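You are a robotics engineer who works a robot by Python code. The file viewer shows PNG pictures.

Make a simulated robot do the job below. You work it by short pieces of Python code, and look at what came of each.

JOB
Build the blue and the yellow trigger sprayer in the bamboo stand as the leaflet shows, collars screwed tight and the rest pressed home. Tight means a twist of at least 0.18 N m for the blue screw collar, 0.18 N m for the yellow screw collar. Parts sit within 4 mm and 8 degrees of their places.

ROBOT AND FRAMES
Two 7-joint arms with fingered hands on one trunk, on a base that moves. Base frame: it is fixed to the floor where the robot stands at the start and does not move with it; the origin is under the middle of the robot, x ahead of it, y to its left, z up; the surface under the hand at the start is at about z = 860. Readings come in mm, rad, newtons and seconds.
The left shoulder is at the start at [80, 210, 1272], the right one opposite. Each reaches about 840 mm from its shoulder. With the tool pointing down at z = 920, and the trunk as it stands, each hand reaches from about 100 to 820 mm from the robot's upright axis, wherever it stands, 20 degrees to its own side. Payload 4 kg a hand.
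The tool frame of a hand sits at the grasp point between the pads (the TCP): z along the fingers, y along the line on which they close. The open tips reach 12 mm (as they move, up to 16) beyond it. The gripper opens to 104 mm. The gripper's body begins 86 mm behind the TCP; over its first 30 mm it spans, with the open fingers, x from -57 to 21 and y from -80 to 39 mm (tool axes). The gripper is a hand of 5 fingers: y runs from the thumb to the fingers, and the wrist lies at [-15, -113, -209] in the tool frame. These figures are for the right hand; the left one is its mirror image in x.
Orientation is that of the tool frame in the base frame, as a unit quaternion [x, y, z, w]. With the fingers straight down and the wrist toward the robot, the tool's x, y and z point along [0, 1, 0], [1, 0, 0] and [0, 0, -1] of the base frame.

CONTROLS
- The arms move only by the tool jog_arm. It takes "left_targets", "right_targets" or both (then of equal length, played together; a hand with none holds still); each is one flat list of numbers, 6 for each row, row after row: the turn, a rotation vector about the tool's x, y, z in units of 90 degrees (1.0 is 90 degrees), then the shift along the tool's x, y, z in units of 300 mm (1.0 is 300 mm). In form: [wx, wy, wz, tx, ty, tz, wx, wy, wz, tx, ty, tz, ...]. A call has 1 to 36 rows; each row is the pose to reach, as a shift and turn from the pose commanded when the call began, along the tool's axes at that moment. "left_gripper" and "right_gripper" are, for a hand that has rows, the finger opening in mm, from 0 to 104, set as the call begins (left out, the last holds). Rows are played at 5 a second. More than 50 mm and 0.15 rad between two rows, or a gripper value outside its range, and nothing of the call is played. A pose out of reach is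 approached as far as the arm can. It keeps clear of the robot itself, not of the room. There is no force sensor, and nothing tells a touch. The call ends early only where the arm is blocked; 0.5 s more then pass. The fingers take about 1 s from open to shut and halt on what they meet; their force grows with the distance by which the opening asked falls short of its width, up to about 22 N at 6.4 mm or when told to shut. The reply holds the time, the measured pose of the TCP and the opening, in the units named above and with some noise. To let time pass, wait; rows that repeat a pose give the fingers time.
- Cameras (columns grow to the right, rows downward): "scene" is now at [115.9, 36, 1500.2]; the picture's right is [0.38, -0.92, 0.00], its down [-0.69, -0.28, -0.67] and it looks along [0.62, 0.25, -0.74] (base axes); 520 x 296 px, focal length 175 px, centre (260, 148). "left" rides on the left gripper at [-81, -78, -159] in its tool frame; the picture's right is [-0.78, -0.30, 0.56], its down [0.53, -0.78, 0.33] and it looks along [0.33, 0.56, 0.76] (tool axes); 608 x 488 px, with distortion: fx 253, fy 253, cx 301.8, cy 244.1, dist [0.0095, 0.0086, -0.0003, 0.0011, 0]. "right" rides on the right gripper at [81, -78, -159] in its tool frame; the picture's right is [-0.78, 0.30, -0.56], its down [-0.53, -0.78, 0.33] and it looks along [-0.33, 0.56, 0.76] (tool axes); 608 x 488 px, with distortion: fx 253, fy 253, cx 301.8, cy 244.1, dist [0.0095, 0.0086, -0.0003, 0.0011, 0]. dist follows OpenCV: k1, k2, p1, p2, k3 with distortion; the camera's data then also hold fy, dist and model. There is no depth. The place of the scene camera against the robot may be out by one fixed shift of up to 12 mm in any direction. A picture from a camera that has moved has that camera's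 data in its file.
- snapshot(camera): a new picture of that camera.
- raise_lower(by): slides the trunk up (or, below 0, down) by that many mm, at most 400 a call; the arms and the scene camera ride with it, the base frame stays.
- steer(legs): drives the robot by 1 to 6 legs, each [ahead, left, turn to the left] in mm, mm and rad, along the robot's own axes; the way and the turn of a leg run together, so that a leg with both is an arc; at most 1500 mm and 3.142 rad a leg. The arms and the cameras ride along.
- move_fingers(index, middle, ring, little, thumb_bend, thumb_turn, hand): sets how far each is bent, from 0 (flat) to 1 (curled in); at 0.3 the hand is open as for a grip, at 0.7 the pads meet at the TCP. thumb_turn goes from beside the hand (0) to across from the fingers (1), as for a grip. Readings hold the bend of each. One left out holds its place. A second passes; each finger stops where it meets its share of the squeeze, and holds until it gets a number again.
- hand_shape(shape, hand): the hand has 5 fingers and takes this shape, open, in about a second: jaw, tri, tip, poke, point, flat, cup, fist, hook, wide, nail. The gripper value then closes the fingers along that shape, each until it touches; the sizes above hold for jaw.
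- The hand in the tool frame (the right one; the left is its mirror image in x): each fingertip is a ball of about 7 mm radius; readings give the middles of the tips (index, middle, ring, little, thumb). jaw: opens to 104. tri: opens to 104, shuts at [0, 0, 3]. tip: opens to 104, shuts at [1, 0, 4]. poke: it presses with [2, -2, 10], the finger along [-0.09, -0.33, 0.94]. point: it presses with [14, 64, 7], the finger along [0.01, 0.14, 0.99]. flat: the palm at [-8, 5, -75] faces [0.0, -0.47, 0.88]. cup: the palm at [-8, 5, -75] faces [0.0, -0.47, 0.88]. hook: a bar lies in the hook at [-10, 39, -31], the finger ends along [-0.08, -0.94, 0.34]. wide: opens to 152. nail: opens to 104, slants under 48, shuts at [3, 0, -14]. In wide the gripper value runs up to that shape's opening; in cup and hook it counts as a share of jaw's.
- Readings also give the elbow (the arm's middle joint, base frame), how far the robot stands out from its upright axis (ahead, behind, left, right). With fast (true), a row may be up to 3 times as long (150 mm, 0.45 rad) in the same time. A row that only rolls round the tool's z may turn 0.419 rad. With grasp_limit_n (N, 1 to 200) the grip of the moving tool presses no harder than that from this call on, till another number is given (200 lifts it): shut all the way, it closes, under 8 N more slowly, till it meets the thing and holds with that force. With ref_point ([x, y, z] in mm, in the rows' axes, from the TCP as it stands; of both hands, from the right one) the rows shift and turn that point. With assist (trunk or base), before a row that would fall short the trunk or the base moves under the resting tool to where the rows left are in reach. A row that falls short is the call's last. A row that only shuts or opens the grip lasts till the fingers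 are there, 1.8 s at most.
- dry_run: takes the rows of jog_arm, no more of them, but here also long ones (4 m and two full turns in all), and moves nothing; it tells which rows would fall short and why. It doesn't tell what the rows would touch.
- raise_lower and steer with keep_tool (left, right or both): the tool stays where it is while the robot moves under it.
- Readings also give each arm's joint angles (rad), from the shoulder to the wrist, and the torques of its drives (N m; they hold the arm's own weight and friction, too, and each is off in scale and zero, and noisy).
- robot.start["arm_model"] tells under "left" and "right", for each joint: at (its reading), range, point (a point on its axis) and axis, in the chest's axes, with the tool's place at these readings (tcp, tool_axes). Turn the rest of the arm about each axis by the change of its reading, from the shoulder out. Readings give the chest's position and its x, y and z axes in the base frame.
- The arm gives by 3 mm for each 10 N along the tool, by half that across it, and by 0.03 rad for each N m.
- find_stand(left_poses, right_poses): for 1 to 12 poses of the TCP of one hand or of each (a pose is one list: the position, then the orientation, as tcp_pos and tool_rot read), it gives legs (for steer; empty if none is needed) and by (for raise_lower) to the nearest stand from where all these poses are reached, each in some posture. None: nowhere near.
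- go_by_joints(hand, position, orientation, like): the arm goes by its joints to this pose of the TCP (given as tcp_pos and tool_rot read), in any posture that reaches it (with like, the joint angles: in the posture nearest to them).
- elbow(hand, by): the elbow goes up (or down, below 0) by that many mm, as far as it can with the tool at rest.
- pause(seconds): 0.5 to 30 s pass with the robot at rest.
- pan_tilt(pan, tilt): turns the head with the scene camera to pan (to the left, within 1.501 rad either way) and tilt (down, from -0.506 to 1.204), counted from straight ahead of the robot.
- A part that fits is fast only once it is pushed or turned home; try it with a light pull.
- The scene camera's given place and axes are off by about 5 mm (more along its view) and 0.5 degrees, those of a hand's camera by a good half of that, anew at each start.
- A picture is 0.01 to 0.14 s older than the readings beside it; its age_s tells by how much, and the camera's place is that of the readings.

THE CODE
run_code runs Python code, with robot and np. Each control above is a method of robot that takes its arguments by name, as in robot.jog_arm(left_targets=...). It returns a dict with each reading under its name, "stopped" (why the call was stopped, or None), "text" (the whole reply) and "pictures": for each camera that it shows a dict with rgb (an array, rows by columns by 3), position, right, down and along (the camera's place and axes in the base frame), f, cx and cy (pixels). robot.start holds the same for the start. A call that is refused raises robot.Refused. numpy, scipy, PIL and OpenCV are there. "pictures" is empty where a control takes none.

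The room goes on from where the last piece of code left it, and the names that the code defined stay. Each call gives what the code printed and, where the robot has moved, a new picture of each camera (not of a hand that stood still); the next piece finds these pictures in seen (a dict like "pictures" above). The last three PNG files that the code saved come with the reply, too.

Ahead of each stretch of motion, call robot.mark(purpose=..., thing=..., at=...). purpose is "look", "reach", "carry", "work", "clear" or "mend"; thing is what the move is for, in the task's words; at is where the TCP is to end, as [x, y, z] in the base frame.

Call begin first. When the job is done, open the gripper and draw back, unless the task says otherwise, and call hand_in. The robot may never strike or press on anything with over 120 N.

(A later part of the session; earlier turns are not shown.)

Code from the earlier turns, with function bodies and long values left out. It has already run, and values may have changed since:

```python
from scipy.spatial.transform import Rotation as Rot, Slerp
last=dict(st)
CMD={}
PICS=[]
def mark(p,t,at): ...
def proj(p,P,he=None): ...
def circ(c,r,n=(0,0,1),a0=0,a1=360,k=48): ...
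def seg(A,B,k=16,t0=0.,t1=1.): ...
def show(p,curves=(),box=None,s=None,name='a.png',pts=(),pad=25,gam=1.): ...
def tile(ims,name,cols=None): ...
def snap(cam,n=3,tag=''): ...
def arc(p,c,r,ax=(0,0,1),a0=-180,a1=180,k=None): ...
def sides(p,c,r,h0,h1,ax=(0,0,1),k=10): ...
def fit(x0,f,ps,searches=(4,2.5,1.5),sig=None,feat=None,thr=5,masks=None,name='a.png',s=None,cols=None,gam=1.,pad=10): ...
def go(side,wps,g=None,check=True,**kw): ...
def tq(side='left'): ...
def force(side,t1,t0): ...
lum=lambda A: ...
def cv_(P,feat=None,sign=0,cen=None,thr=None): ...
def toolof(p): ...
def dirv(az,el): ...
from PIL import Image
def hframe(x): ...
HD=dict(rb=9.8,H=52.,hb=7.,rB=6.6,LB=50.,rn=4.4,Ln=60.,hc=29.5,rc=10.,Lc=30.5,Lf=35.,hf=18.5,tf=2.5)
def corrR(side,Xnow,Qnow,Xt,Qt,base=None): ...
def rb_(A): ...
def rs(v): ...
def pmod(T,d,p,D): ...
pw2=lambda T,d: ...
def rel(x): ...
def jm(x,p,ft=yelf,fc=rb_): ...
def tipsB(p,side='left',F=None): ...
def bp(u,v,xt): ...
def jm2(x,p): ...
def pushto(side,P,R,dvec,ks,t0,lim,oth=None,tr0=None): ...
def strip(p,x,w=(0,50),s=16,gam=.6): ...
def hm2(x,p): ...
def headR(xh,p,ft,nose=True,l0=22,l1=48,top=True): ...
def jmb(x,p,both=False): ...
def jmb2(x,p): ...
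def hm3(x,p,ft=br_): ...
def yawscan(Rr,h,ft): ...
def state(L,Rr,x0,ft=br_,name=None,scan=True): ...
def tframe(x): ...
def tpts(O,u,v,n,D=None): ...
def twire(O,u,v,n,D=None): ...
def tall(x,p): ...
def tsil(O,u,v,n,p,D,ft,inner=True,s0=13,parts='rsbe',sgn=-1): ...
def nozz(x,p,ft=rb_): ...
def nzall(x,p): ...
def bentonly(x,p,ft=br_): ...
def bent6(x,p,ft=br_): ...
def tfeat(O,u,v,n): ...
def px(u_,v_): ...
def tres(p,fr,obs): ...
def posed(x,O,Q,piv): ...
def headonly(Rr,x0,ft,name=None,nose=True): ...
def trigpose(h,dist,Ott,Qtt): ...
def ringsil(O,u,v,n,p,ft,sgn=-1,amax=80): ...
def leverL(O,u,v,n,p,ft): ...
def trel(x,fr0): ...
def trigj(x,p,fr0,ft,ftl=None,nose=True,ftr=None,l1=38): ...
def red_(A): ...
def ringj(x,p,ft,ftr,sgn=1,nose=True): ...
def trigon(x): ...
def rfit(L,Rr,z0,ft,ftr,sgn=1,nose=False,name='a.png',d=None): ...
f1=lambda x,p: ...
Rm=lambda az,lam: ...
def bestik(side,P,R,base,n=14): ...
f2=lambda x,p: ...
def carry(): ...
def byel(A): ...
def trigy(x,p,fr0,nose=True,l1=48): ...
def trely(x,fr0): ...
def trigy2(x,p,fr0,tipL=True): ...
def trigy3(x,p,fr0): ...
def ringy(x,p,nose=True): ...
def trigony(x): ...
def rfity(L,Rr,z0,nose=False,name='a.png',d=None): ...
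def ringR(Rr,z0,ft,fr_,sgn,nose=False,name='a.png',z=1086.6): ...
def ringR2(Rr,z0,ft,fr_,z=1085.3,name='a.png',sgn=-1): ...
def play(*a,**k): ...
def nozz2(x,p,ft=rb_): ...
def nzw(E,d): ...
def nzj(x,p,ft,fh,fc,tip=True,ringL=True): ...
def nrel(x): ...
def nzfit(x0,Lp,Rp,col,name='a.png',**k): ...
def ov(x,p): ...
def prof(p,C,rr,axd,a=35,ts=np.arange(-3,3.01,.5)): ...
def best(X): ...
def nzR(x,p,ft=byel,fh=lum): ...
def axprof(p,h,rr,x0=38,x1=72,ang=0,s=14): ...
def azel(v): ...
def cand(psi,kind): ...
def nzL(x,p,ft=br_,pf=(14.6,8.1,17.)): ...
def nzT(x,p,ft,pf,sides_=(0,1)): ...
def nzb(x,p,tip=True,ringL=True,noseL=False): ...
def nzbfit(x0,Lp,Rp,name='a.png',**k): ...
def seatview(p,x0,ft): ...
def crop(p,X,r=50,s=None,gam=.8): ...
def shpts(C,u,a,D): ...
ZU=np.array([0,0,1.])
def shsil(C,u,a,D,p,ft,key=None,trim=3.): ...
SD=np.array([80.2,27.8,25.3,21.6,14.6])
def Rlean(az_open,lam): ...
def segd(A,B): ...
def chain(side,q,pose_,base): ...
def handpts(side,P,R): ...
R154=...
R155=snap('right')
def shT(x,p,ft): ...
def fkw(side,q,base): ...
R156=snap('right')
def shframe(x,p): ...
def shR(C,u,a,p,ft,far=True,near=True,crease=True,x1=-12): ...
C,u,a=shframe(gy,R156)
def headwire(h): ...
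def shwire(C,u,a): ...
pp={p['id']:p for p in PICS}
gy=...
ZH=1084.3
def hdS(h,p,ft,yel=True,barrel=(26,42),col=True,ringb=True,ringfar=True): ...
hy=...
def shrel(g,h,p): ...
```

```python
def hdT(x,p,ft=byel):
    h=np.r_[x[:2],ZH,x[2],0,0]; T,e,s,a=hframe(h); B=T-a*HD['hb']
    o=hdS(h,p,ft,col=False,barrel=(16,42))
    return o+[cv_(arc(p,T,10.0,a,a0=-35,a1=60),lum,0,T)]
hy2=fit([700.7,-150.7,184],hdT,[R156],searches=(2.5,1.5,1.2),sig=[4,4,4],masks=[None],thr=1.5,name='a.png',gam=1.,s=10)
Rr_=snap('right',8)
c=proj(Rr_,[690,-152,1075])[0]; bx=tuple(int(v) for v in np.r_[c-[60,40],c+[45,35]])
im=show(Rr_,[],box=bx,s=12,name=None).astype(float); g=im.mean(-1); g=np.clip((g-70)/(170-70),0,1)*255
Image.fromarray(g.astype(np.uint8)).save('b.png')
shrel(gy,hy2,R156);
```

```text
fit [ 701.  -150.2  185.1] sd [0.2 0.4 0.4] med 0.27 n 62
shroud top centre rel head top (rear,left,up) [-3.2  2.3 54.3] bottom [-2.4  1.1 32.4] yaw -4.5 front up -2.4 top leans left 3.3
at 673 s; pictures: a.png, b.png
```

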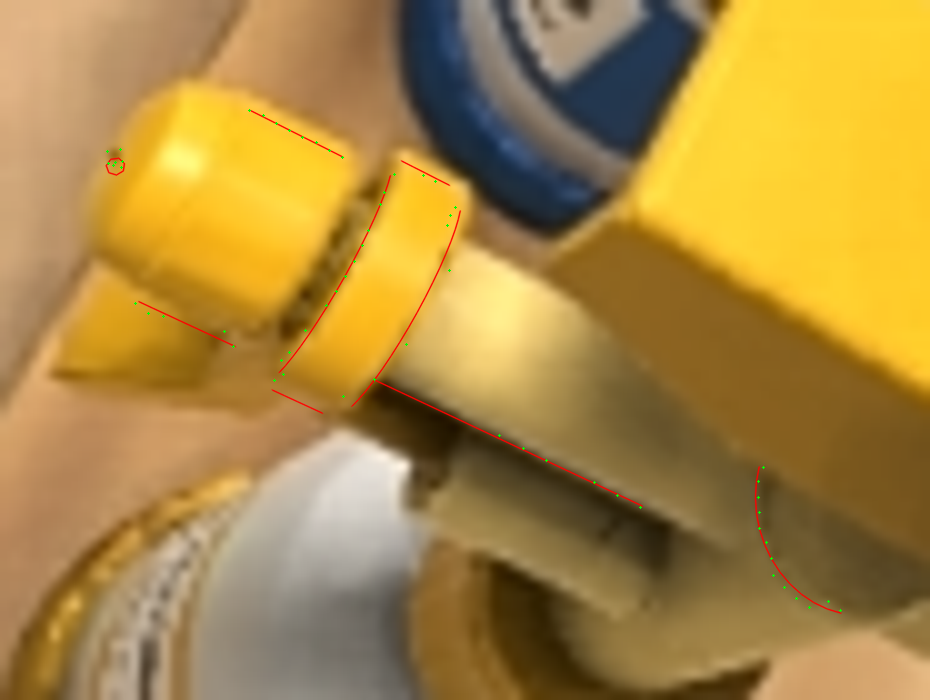

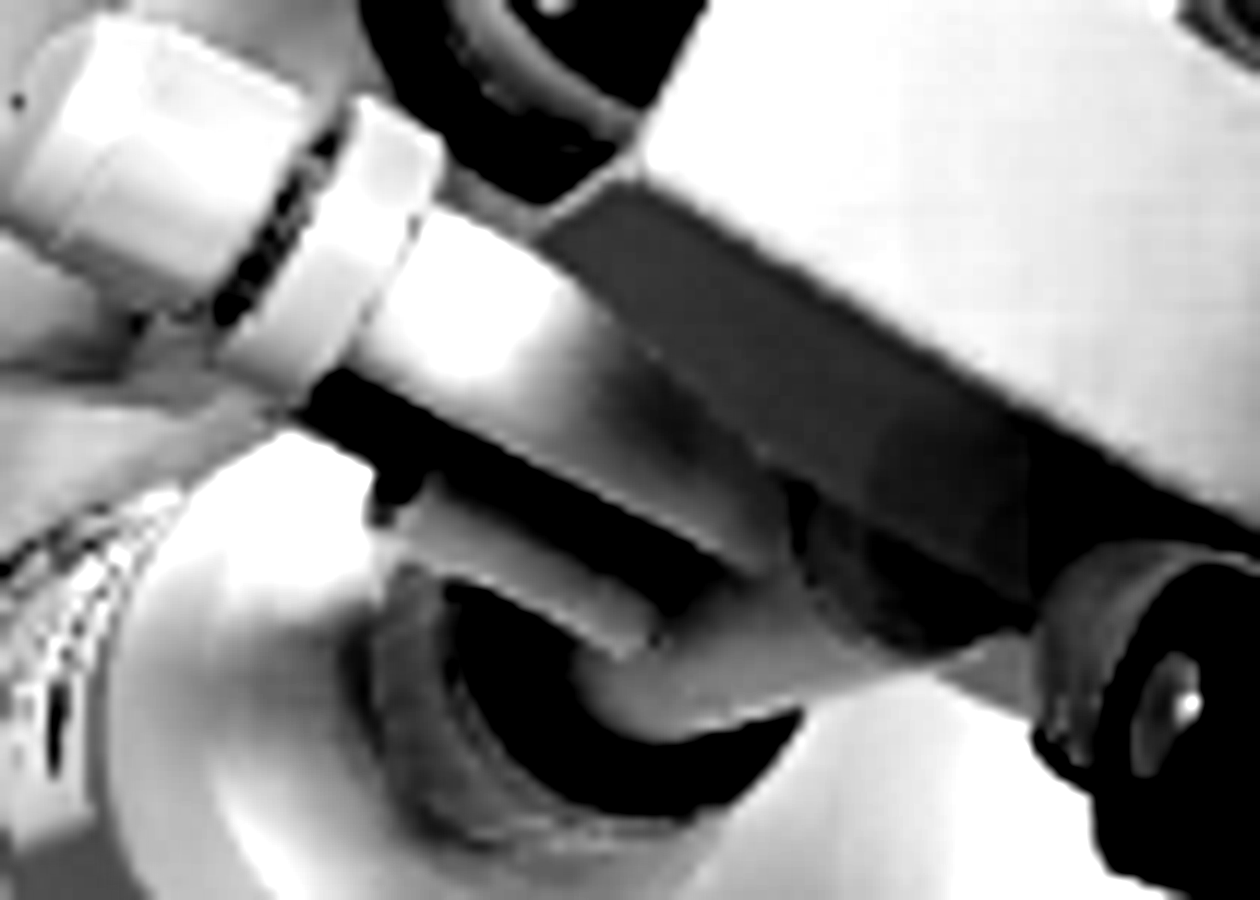

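```python
gyd=gy.copy(); gyd[3:6]=[2.4,-1.2,.5]
hy3=np.array([701,-150.4,184.3])
def shtarget(side,g,h,p,rear,up,left=0):
    C,u,a=shframe(g,p); e=dirv(h[2],0); l=np.cross(ZU,-e)
    Ct=np.r_[h[:2],ZH]-e*rear+l*left+ZU*up
    return corrR(side,C,np.c_[u,np.cross(a,u),a],Ct,np.c_[e,np.cross(ZU,e),ZU])
P2,R2=shtarget('right',gyd,hy3,R156,-1.0,28.5)
print(P2,CMD['right'][0],np.degrees(Rot.from_matrix(R2@CMD['right'][1].T).as_rotvec()))
mark('carry','yellow shroud',P2-[0,0,24])
r=go('right',[(P2,R2)],v=8)
R157=snap('right',5)
hy4=fit(hy3,lambda x,p:hdS(np.r_[x[:2],ZH,x[2]],p,byel,barrel=(30,42),col=False,ringfar=True),[R157],searches=(3,2,1.2),sig=[2,1.5,1.5],masks=[None],thr=3,name='a.png',gam=.8,s=9)
shrel(gyd,hy4,R157)
show(R157,headwire(np.r_[hy4[:2],ZH,hy4[2],0,0])+shwire(*shframe(gyd,R157)),name='c.png',s=7,gam=.8);
```

```text
[ 703.2 -151.  1105.9] [ 700.9 -149.1 1131.8] [2.5 1.3 3.1]
right at [ 704.6 -151.  1106.3] err [ 1.4 -0.   0.4] [ 0.2 -0.2 -0.2] open 21.5
fit [ 700.3 -150.2  185.6] sd [0.3 0.6 0.8] med 0.21 n 45
shroud top centre rel head top (rear,left,up) [-0.3 -0.8 28.4] bottom [-0.3 -0.7  6.4] yaw -1.6 front up -0.1 top leans left -0.1
c.png box (173, 213, 367, 353) scale 7
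at 674 s; pictures: scene, right, a.png, c.png
```

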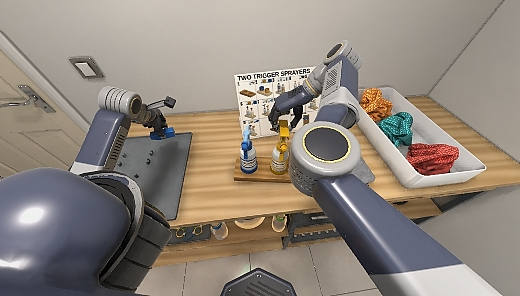

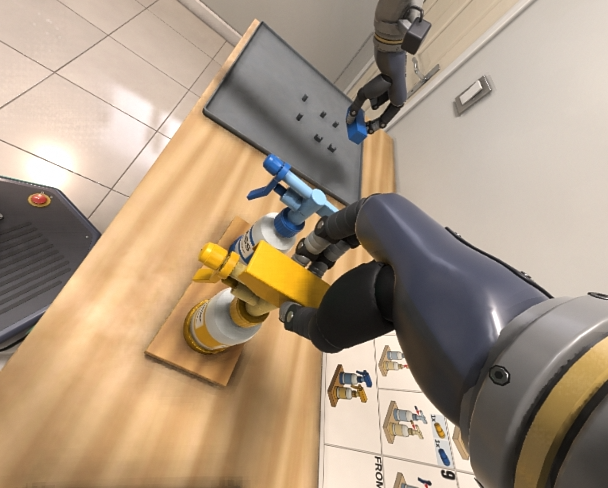

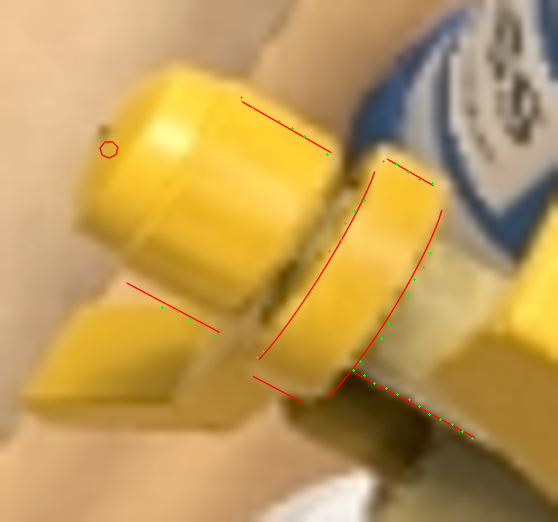

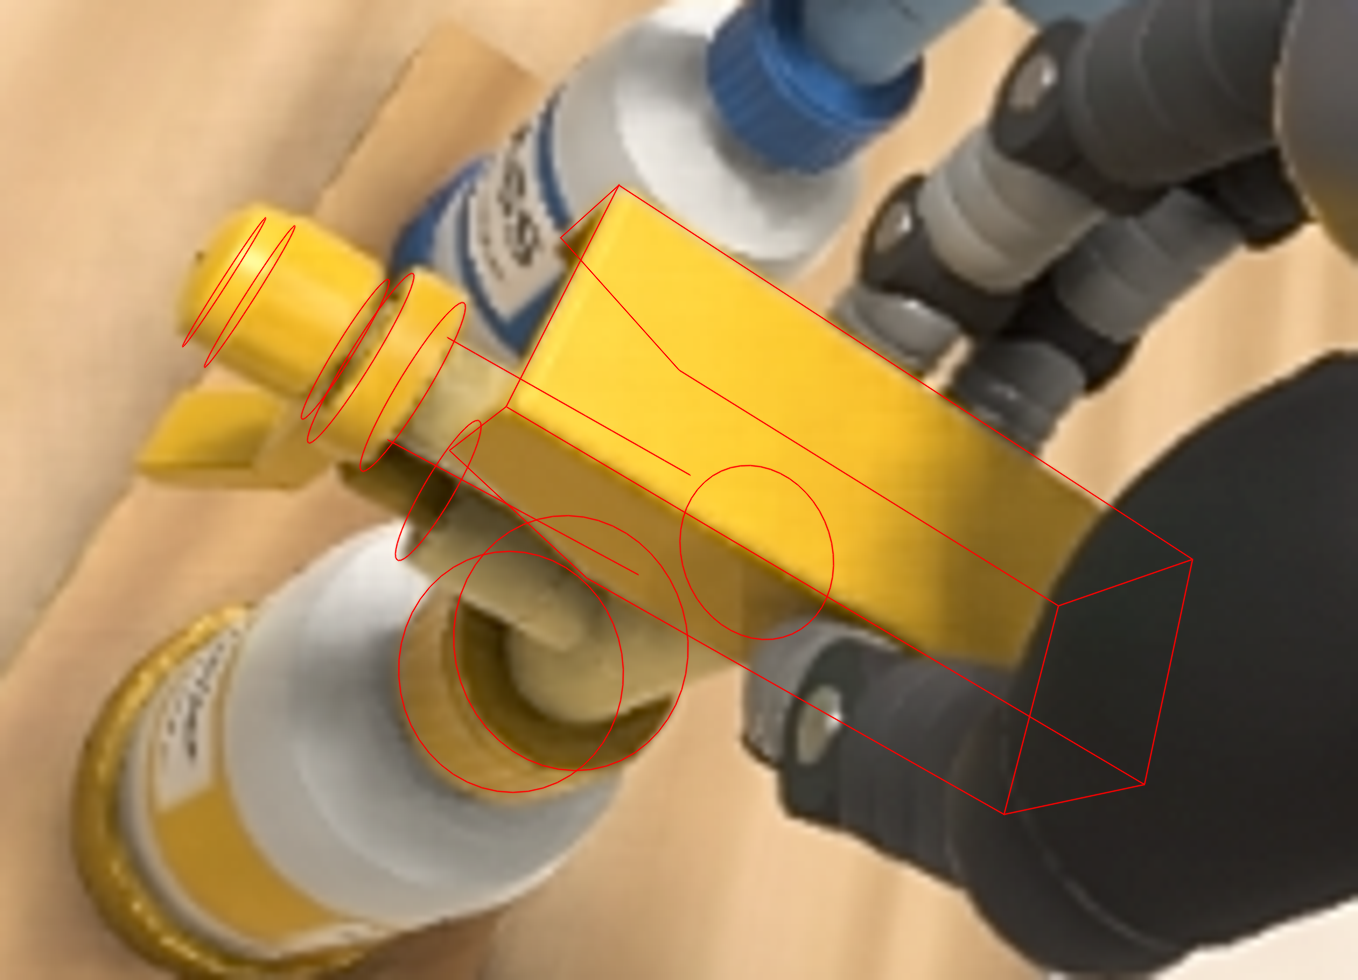

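```python
tR0=tq('right'); P,R=CMD['right']; z0=np.array(last['right_tcp_pos'])
mark('carry','yellow shroud',P-[0,0,22])
r=go('right',[(P+[-.2,.2,-12],None)],v=4)
print(force('right',tq('right'),tR0))
R158=snap('right',5)
def hdS2(h,p,ft,yel=True):
    T,e,s,a=hframe(np.r_[h[:4],0,0]); B=T-a*HD['hb']; Ct=T-a*51.5; O=B+e*43.6
    sd=sides(p,B,8.8,53.5,62,e,k=8); kf=0 if sd[0][0][1]>sd[1][0][1] else 1
    o=[cv_(q,ft,-1,B+e*58) for q in sd]
    o+=[cv_(arc(p,B+e*50.1,10.4,e,a0=-60,a1=60),lum,-1,B+e*40)]
    H=B+e*69.1; vv=p['position']-H; vv/=np.linalg.norm(vv); o+=[cv_(circ(H,.7,vv,k=8),lum,1,H)]
    o+=[cv_(q,ft,-1,B+e*47) for q in sides(p,B,10.7,44.6,49.2,e,k=5)]
    return o+[cv_(arc(p,Ct-a*21.3,17.3,a,a0=-50,a1=60),ft,-1,Ct-a*10)]
def hfit2(h0,p,ft=byel,name='a.png',zs=.01):
    x=fit(np.r_[h0[:2],ZH,h0[2]],lambda x,p:hdS2(x,p,ft),[p],searches=(3,2,1.2),sig=[2,2,zs,2],masks=[None],thr=3,name=name,gam=.8,s=8); return x[[0,1,3]]
h5=hfit2(hy3,R158); shrel(gyd,h5,R158)
g5=fit(gy,lambda x,p:shR(*shframe(x,p),p,byel,near=False),[R158],searches=(3,2,1.5),sig=[1,1,.3,1,1,1],masks=[None],thr=5)
show(R158,headwire(np.r_[h5[:2],ZH,h5[2],0,0])+shwire(*shframe(gyd,R158)),name='c.png',s=7,gam=.8);
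```

```text
right at [ 703.2 -149.3 1095.9] err [0.2 1.5 2. ] [ 0.2 -0.2 -0.2] open 21.7
[-0.4 -0.5 -0.2]
fit [ 700.5 -149.2 1084.3  184.7] sd [0.2 0.4 0.  0.5] med 0.25 n 40
shroud top centre rel head top (rear,left,up) [-1.2 -0.5 17.4] bottom [-1.1 -0.4 -4.6] yaw -0.6 front up -0.3 top leans left -0.1
fit [ 4.5  0.5 -6.   4.1 -2.4  1.5] sd [0.2 0.4 0.3 1.2 0.8 0.8] med 0.14 n 36
c.png box (178, 212, 367, 353) scale 7
at 675 s; pictures: scene, right, a.png, c.png
```

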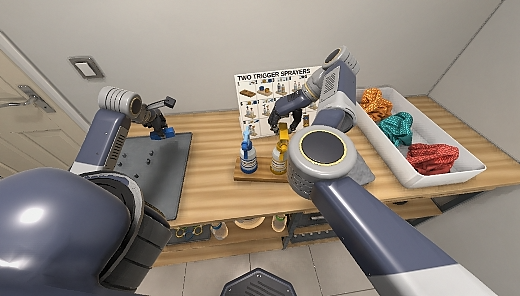

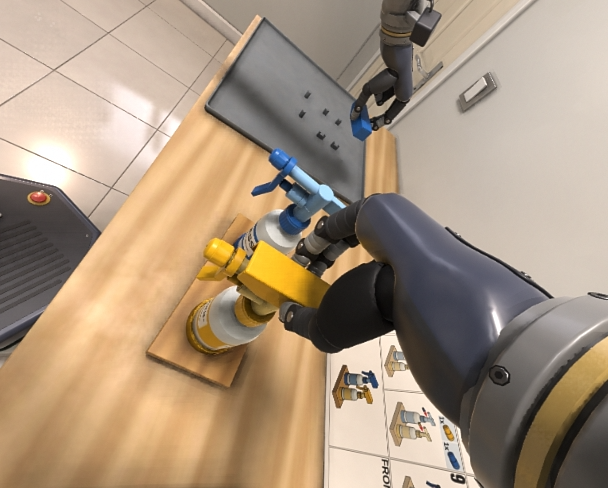

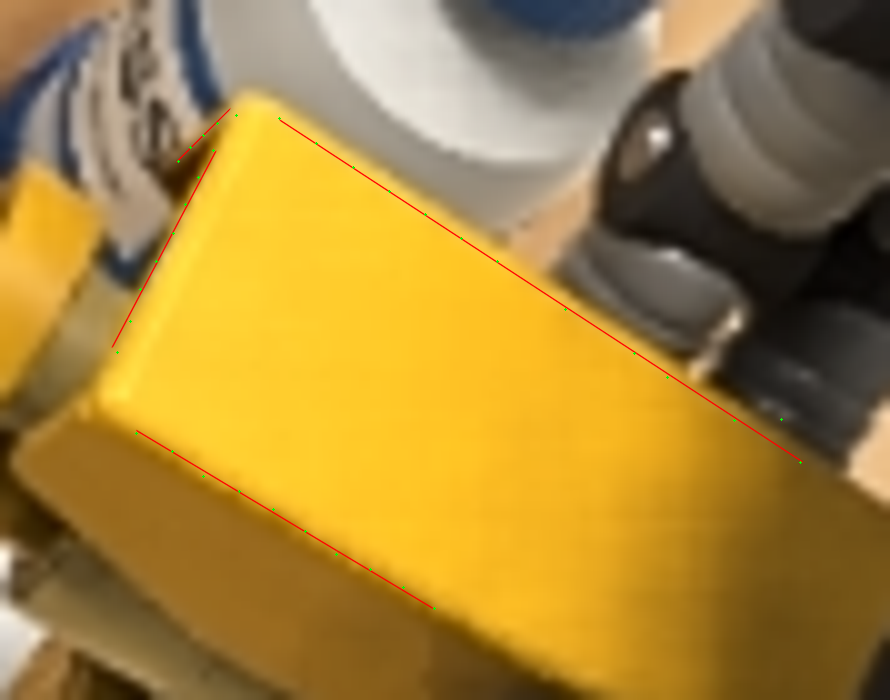

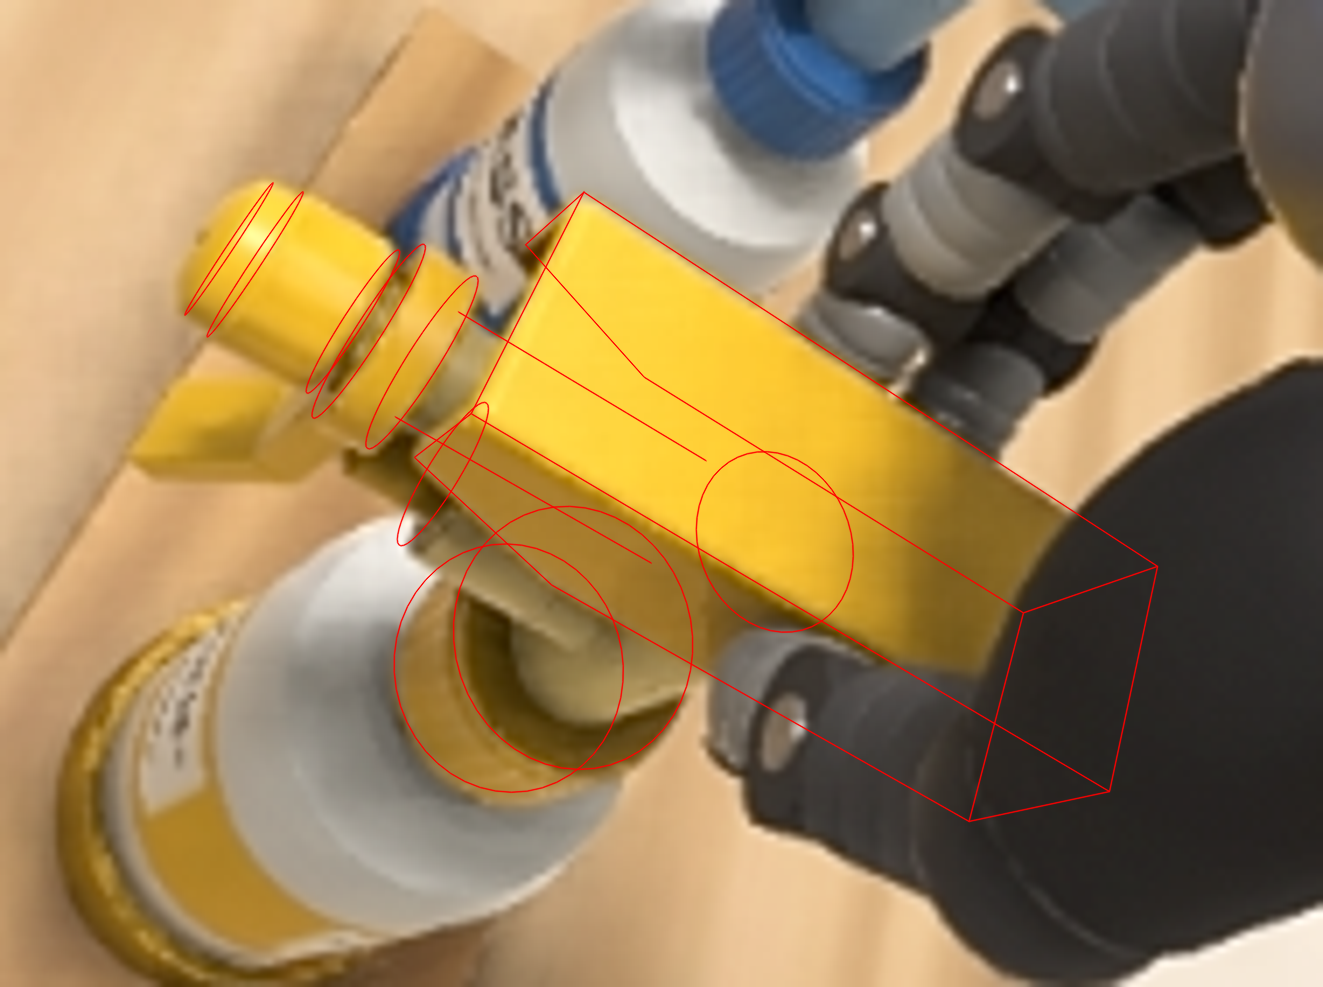

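```python
P,R=CMD['right']
r=go('right',[(P+[-.5,0,-10],None)],v=3)
print(force('right',tq('right'),tR0))
R159=snap('right',5)
h6=hfit2(h5,R159,name=None); 
g6=fit(gy,lambda x,p:shR(*shframe(x,p),p,byel,near=False),[R159],searches=(3,2,1.5),sig=[1,1,.3,1,1,1],masks=[None],thr=5,name=None)
shrel(gyd,h6,R159)
show(R159,headwire(np.r_[h6[:2],ZH,h6[2],0,0])+shwire(*shframe(gyd,R159)),name='c.png',s=7,gam=.8);
```

```text
right at [ 702.9 -150.8 1084.7] err [ 0.4 -0.   0.8] [ 0.2 -0.2 -0.2] open 21.7
[-1.  -1.1  1.3]
fit [ 701.2 -149.3 1084.3  184.6] sd [0.2 0.4 0.  0.4] med 0.26 n 42
fit [ 4.3  1.  -6.   3.2 -2.4  0.1] sd [0.3 0.5 0.3 0.9 0.9 1.2] med 0.21 n 30
shroud top centre rel head top (rear,left,up) [-1.6 -0.7  6.7] bottom [ -1.5  -0.7 -15.3] yaw -0.6 front up -0.2 top leans left -0.1
c.png box (183, 206, 367, 353) scale 7
at 677 s; pictures: scene, right, c.png
```

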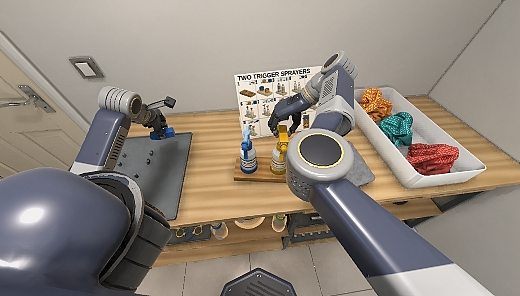

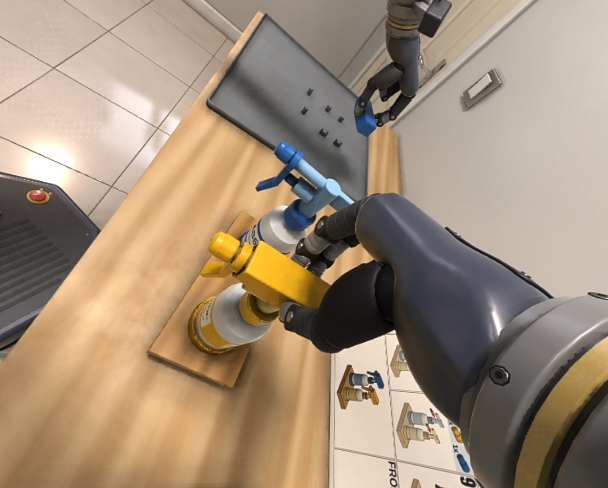

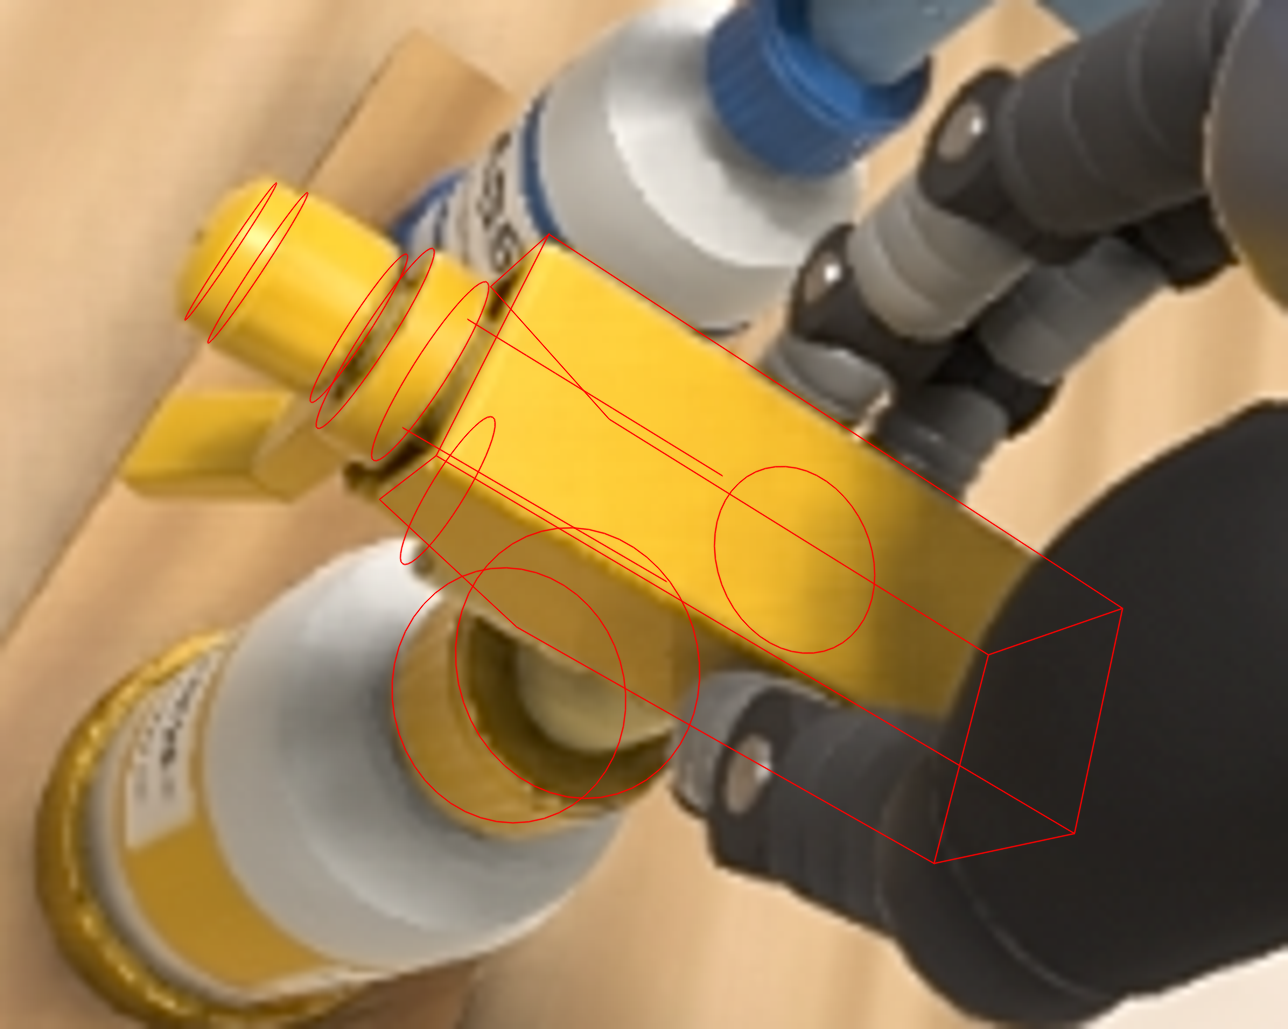

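```python
P,R=CMD['right']
mark('work','yellow shroud',P-[0,0,5])
r=go('right',[(P+[-.4,.2,-6],None)],v=2)
print(force('right',tq('right'),tR0))
R160=snap('right',5)
def chk(p,h0,g0,ft=byel,name='c.png'):
    x=fit(np.r_[h0[:2],ZH,h0[2]],lambda x,p:hdS2(x,p,ft),[p],searches=(3,2,1.2),sig=[2,2,.01,2],masks=[None],thr=3,name=None); h=x[[0,1,3]]
    g=fit(g0,lambda x,p:shR(*shframe(x,p),p,ft,near=False),[p],searches=(3,2,1.5),sig=[1,1,1,1,1,1],masks=[None],thr=5,name=None)
    gd=g.copy(); gd[3:6]+=gyd[3:6]-gy[3:6]; shrel(gd,h,p)
    show(p,headwire(np.r_[h[:2],ZH,h[2],0,0])[1:8]+shwire(*shframe(g,p)),name=name,s=7,gam=.8); return h,g
h7,g7=chk(R160,h6,gy)
```

```text
right at [ 703.3 -149.7 1080.6] err [1.2 0.9 2.7] [ 0.2 -0.3 -0.4] open 21.8
[-1.7  0.6 -7.4]
fit [ 699.4 -149.7 1084.3  184.5] sd [0.2 0.4 0.  0.5] med 0.26 n 38
fit [ 4.3  1.5 -6.2 -4.  -2.5  0.4] sd [0.4 0.7 1.2 1.9 0.9 0.8] med 0.16 n 33
shroud top centre rel head top (rear,left,up) [-1.2 -0.1  3.5] bottom [ -1.1   2.7 -18.3] yaw 0.2 front up -0.4 top leans left -7.2
c.png box (184, 204, 370, 350) scale 7
at 678 s; pictures: scene, c.png
```

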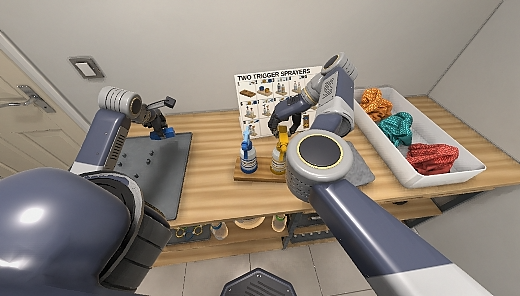

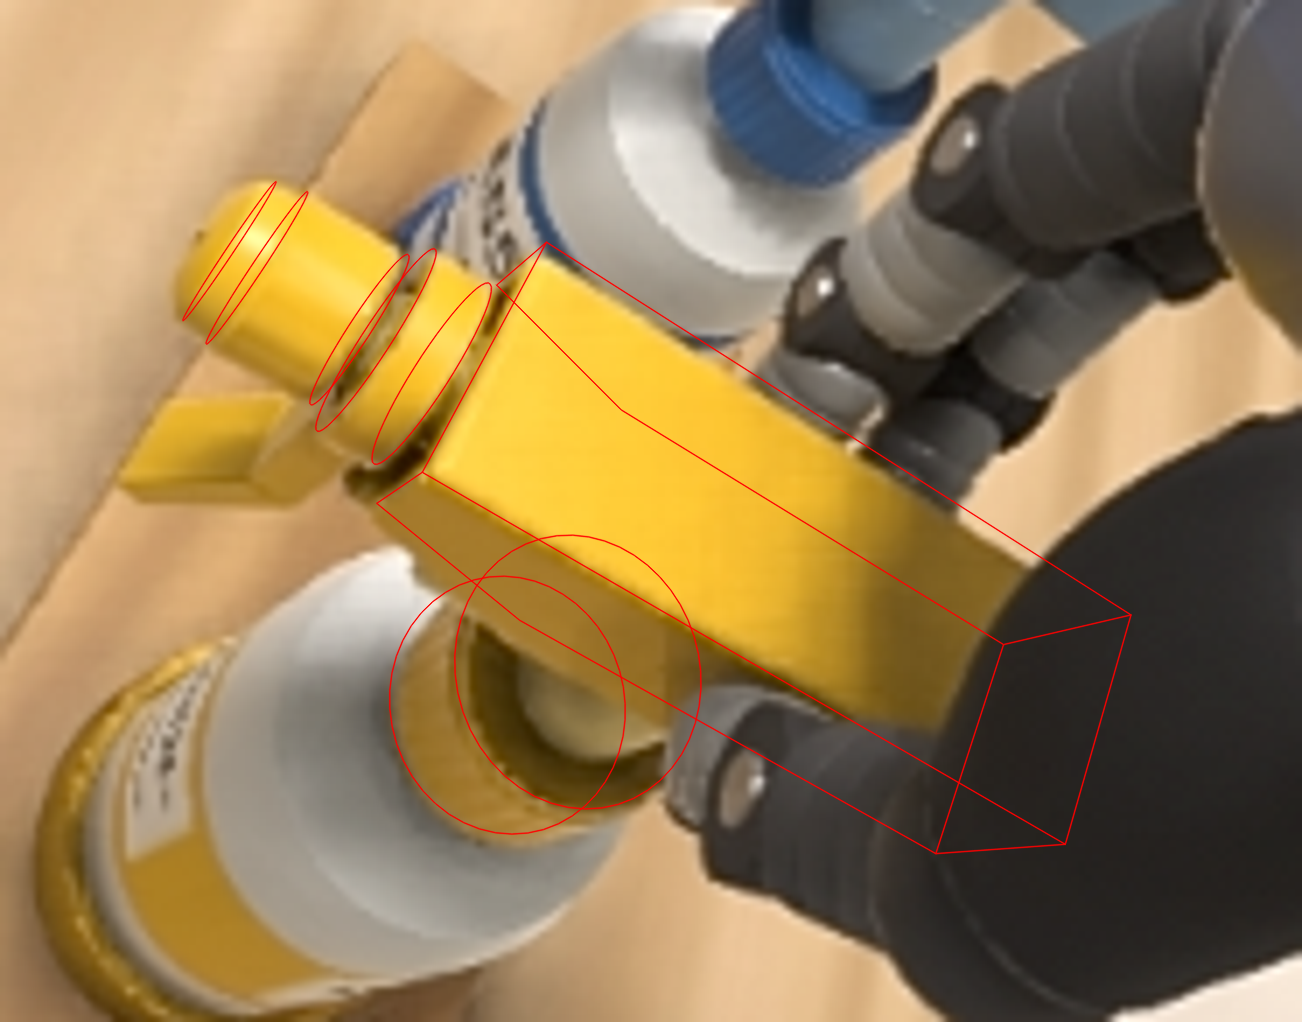

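```python
P,R=CMD['right']
r=go('right',[(P+[-.6,0,-5.5],None)],v=1.5)
print(force('right',tq('right'),tR0))
R161=snap('right',5)
def chk(p,h0,g0,ft=byel,name='c.png'):
    x=fit(np.r_[h0[:2],ZH,h0[2]],lambda x,p:hdS2(x,p,ft),[p],searches=(3,2,1.2),sig=[2,2,.01,2],masks=[None],thr=3,name=None); h=x[[0,1,3]]
    def f(x,p):
        o=shR(*shframe(x,p),p,ft,near=True); return [o[i] for i in (0,2,3,4,6)]
    g=fit(g0,f,[p],searches=(2.5,1.5,1.2),sig=[1,1,1.5,1,1,1],masks=[None],thr=4,name=None)
    gd=g.copy(); gd[3:6]+=gyd[3:6]-gy[3:6]; shrel(gd,h,p)
    show(p,headwire(np.r_[h[:2],ZH,h[2],0,0])[1:8]+shwire(*shframe(g,p)),name=name,s=7,gam=.8); return h,g
h8,g8=chk(R161,h6,gy)
c=proj(R160,[662,-152,1080])[0]; bs_=tuple(int(v) for v in np.r_[c-[40,35],c+[45,45]])
tile([show(p,[],box=bs_,s=6,name=None,gam=.8) for p in (R159,R160,R161)],'b.png')
```

```text
right at [ 702.4 -150.3 1079.8] err [0.9 0.3 7.4] [ 0.2 -0.6 -0.1] open 22.3
[ -1.2  -0.8 -14. ]
fit [ 700.4 -149.6 1084.3  184.7] sd [0.6 0.3 0.  0.4] med 0.16 n 22
fit [ 3.8  0.8 -6.6  5.6 -2.6  1.2] sd [0.4 0.7 1.3 1.  0.9 0.7] med 0.13 n 33
shroud top centre rel head top (rear,left,up) [-1.4 -0.2  2.6] bottom [ -1.1  -1.1 -19.3] yaw -0.6 front up -0.6 top leans left 2.4
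c.png box (185, 204, 368, 356) scale 7
at 679 s; pictures: scene, c.png, b.png
```

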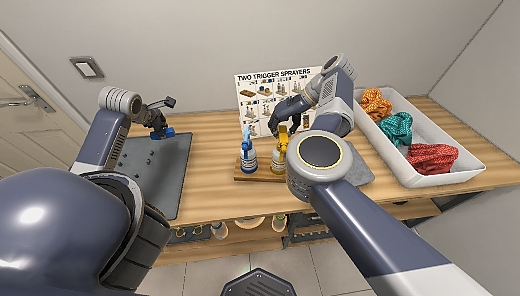

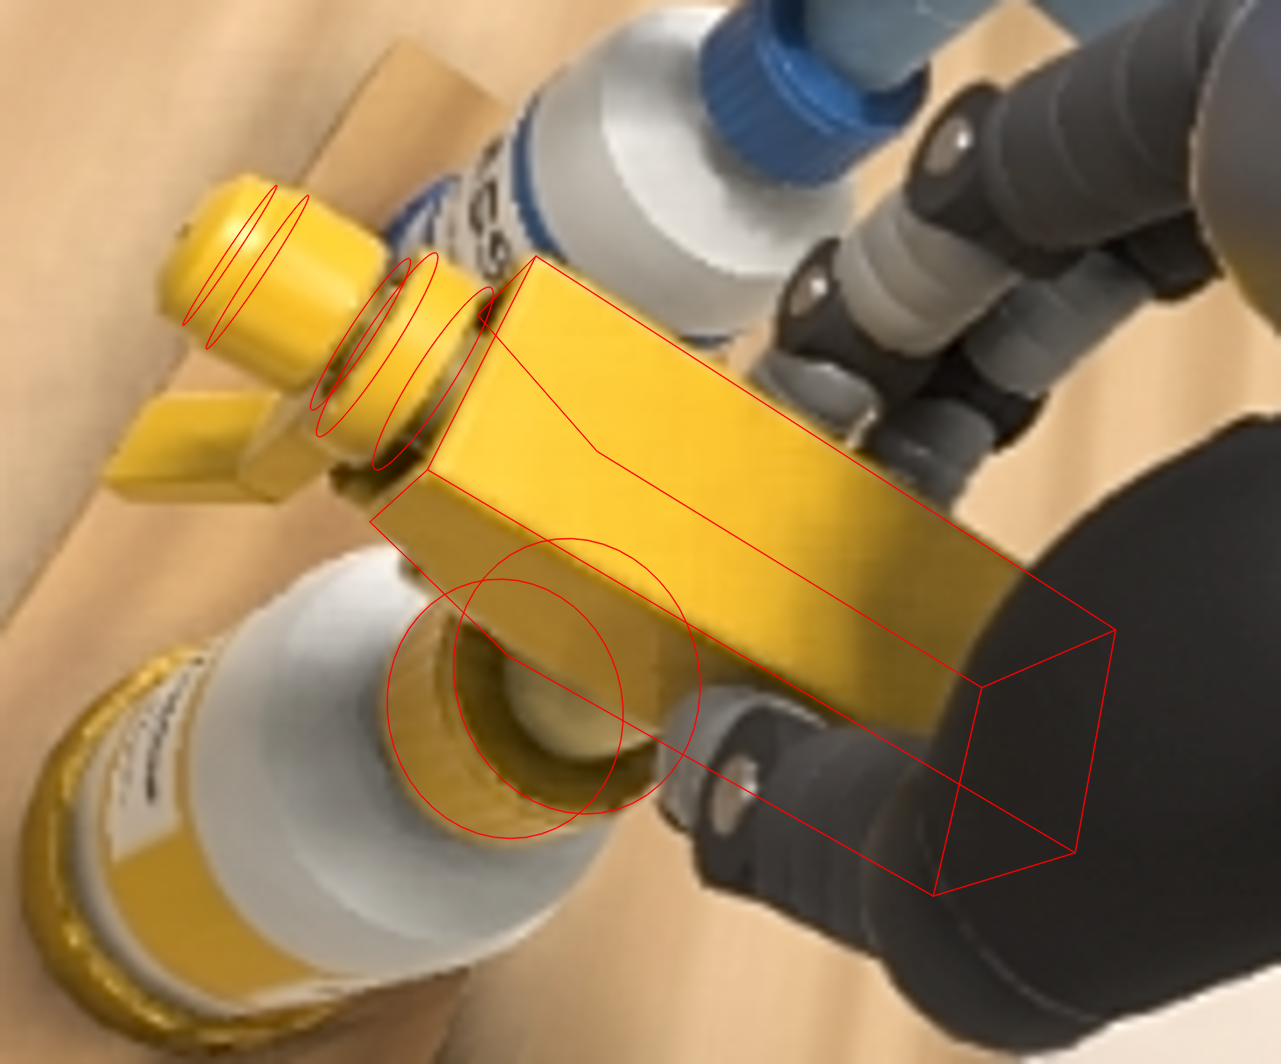

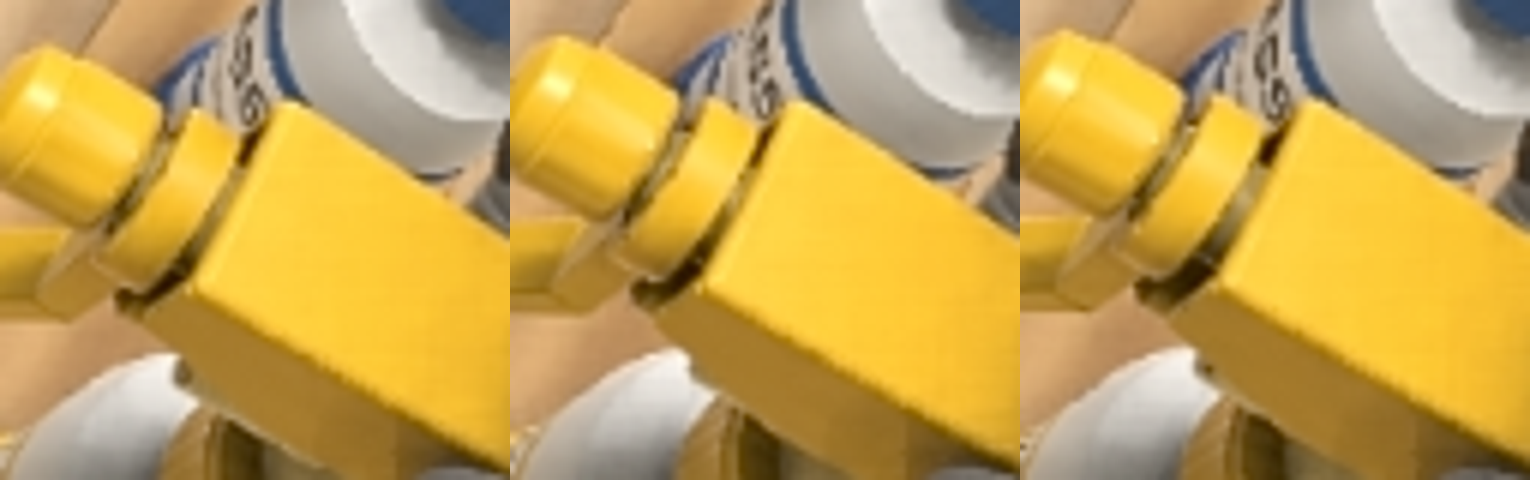

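```python
h8,g8=chk(R161,h6+[-2,0,0],g8)
h7,g7=chk(R160,h7,gy,name=None)
h6b,g6b=chk(R159,h6,gy,name=None)
```

```text
fit [ 698.8 -149.6 1084.3  184.9] sd [0.2 0.5 0.  0.5] med 0.18 n 36
fit [ 3.8  0.6 -6.8  5.4 -2.6  1.2] sd [0.4 0.5 1.  0.7 0.9 0.6] med 0.12 n 34
shroud top centre rel head top (rear,left,up) [ 0.2 -0.5  2.9] bottom [  0.5  -1.4 -19.1] yaw -0.8 front up -0.7 top leans left 2.3
c.png box (183, 203, 369, 356) scale 7
fit [ 699.4 -149.6 1084.3  184.8] sd [0.2 0.5 0.  0.5] med 0.2 n 31
fit [  5.5  -0.9 -10.9  -0.3  -2.4   0.8] sd [0.5 0.8 1.4 0.8 1.  0.9] med 0.16 n 32
shroud top centre rel head top (rear,left,up) [-2.4 -2.8  8.2] bottom [ -2.3  -1.5 -13.8] yaw -0.4 front up -0.3 top leans left -3.5
fit [ 701.2 -149.3 1084.3  184.6] sd [0.2 0.4 0.  0.4] med 0.24 n 45
fit [ 4.4  1.8 -6.5  2.7 -2.5 -1.9] sd [0.4 0.8 1.5 0.9 1.  1. ] med 0.3 n 32
shroud top centre rel head top (rear,left,up) [-1.6 -0.1  7.2] bottom [ -1.5   0.1 -14.8] yaw 2.6 front up -0.3 top leans left -0.4
at 679 s; pictures: c.png
```

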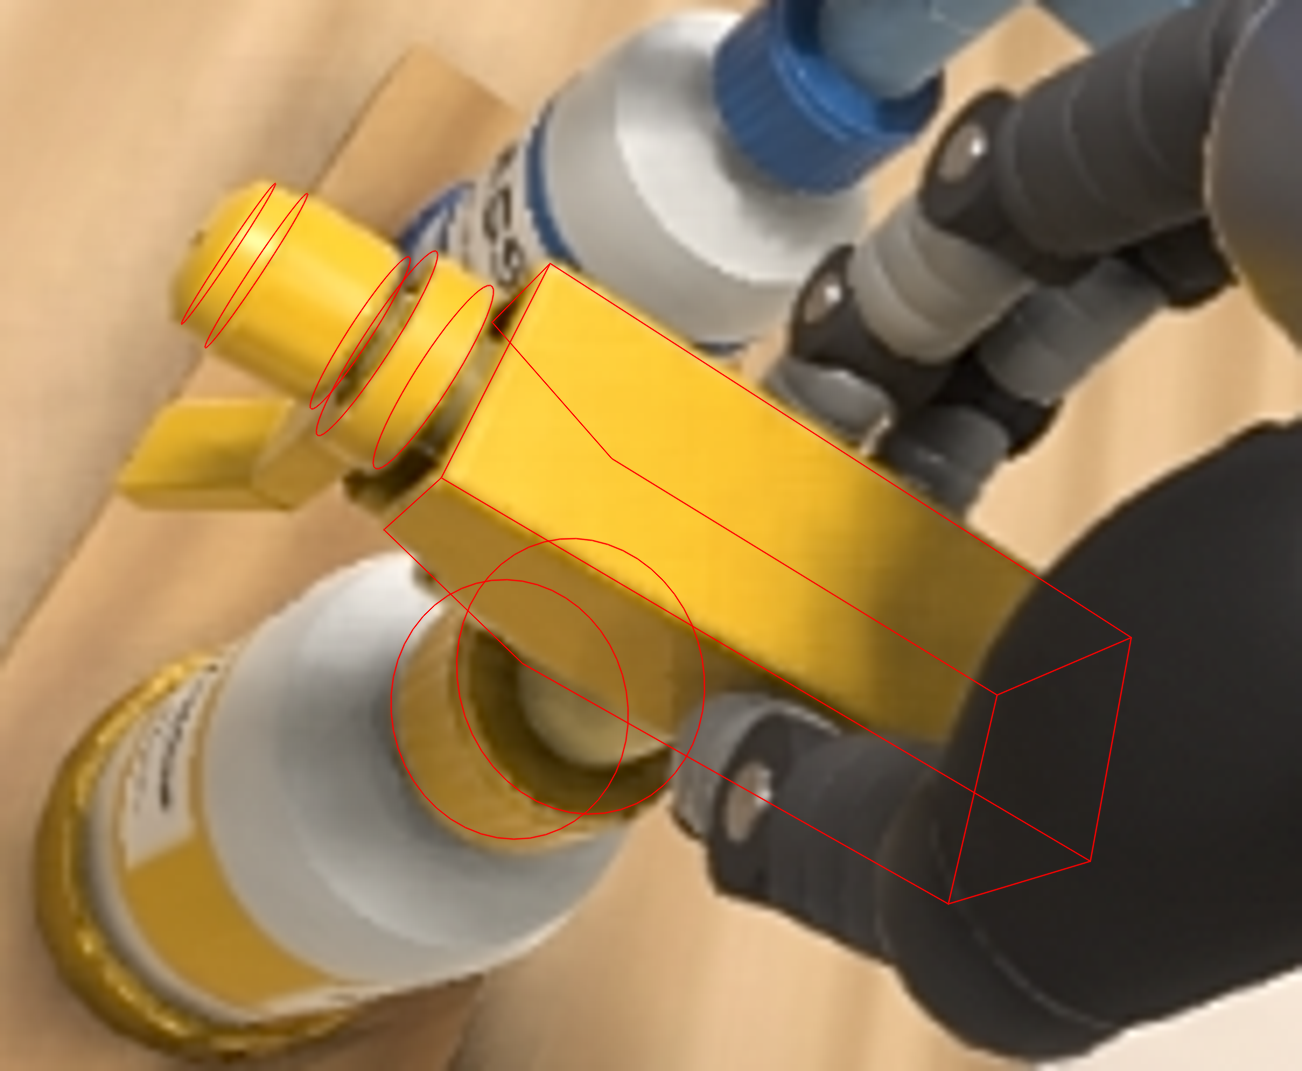

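```python
P,R=CMD['right']
mark('work','yellow shroud',P+[0,0,13])
r=go('right',[(P+[0,0,13.5],None)],v=3.5)
print(force('right',tq('right'),tR0))
R162=snap('right',5)
tile([show(p,[],box=bs_,s=6,name=None,gam=.8) for p in (R159,R161,R162)],'b.png')
h9,g9=chk(R162,h8,gy)
```

```text
right at [ 701.6 -150.8 1086.5] err [ 0.1 -0.2  0.6] [ 0.1 -0.2 -0.2] open 22.2
[-1.2 -0.5  2.2]
fit [ 698.2 -149.3 1084.3  182.3] sd [0.2 0.4 0.  0.5] med 0.26 n 38
fit [ 4.5  2.  -5.9  2.9 -2.8 -1.2] sd [0.4 0.8 1.3 0.9 1.8 1.3] med 0.22 n 23
shroud top centre rel head top (rear,left,up) [-0.9 -0.   8.5] bottom [ -0.7   0.  -13.5] yaw 4.0 front up -0.6 top leans left -0.1
c.png box (183, 204, 368, 352) scale 7
at 681 s; pictures: scene, right, b.png, c.png
```

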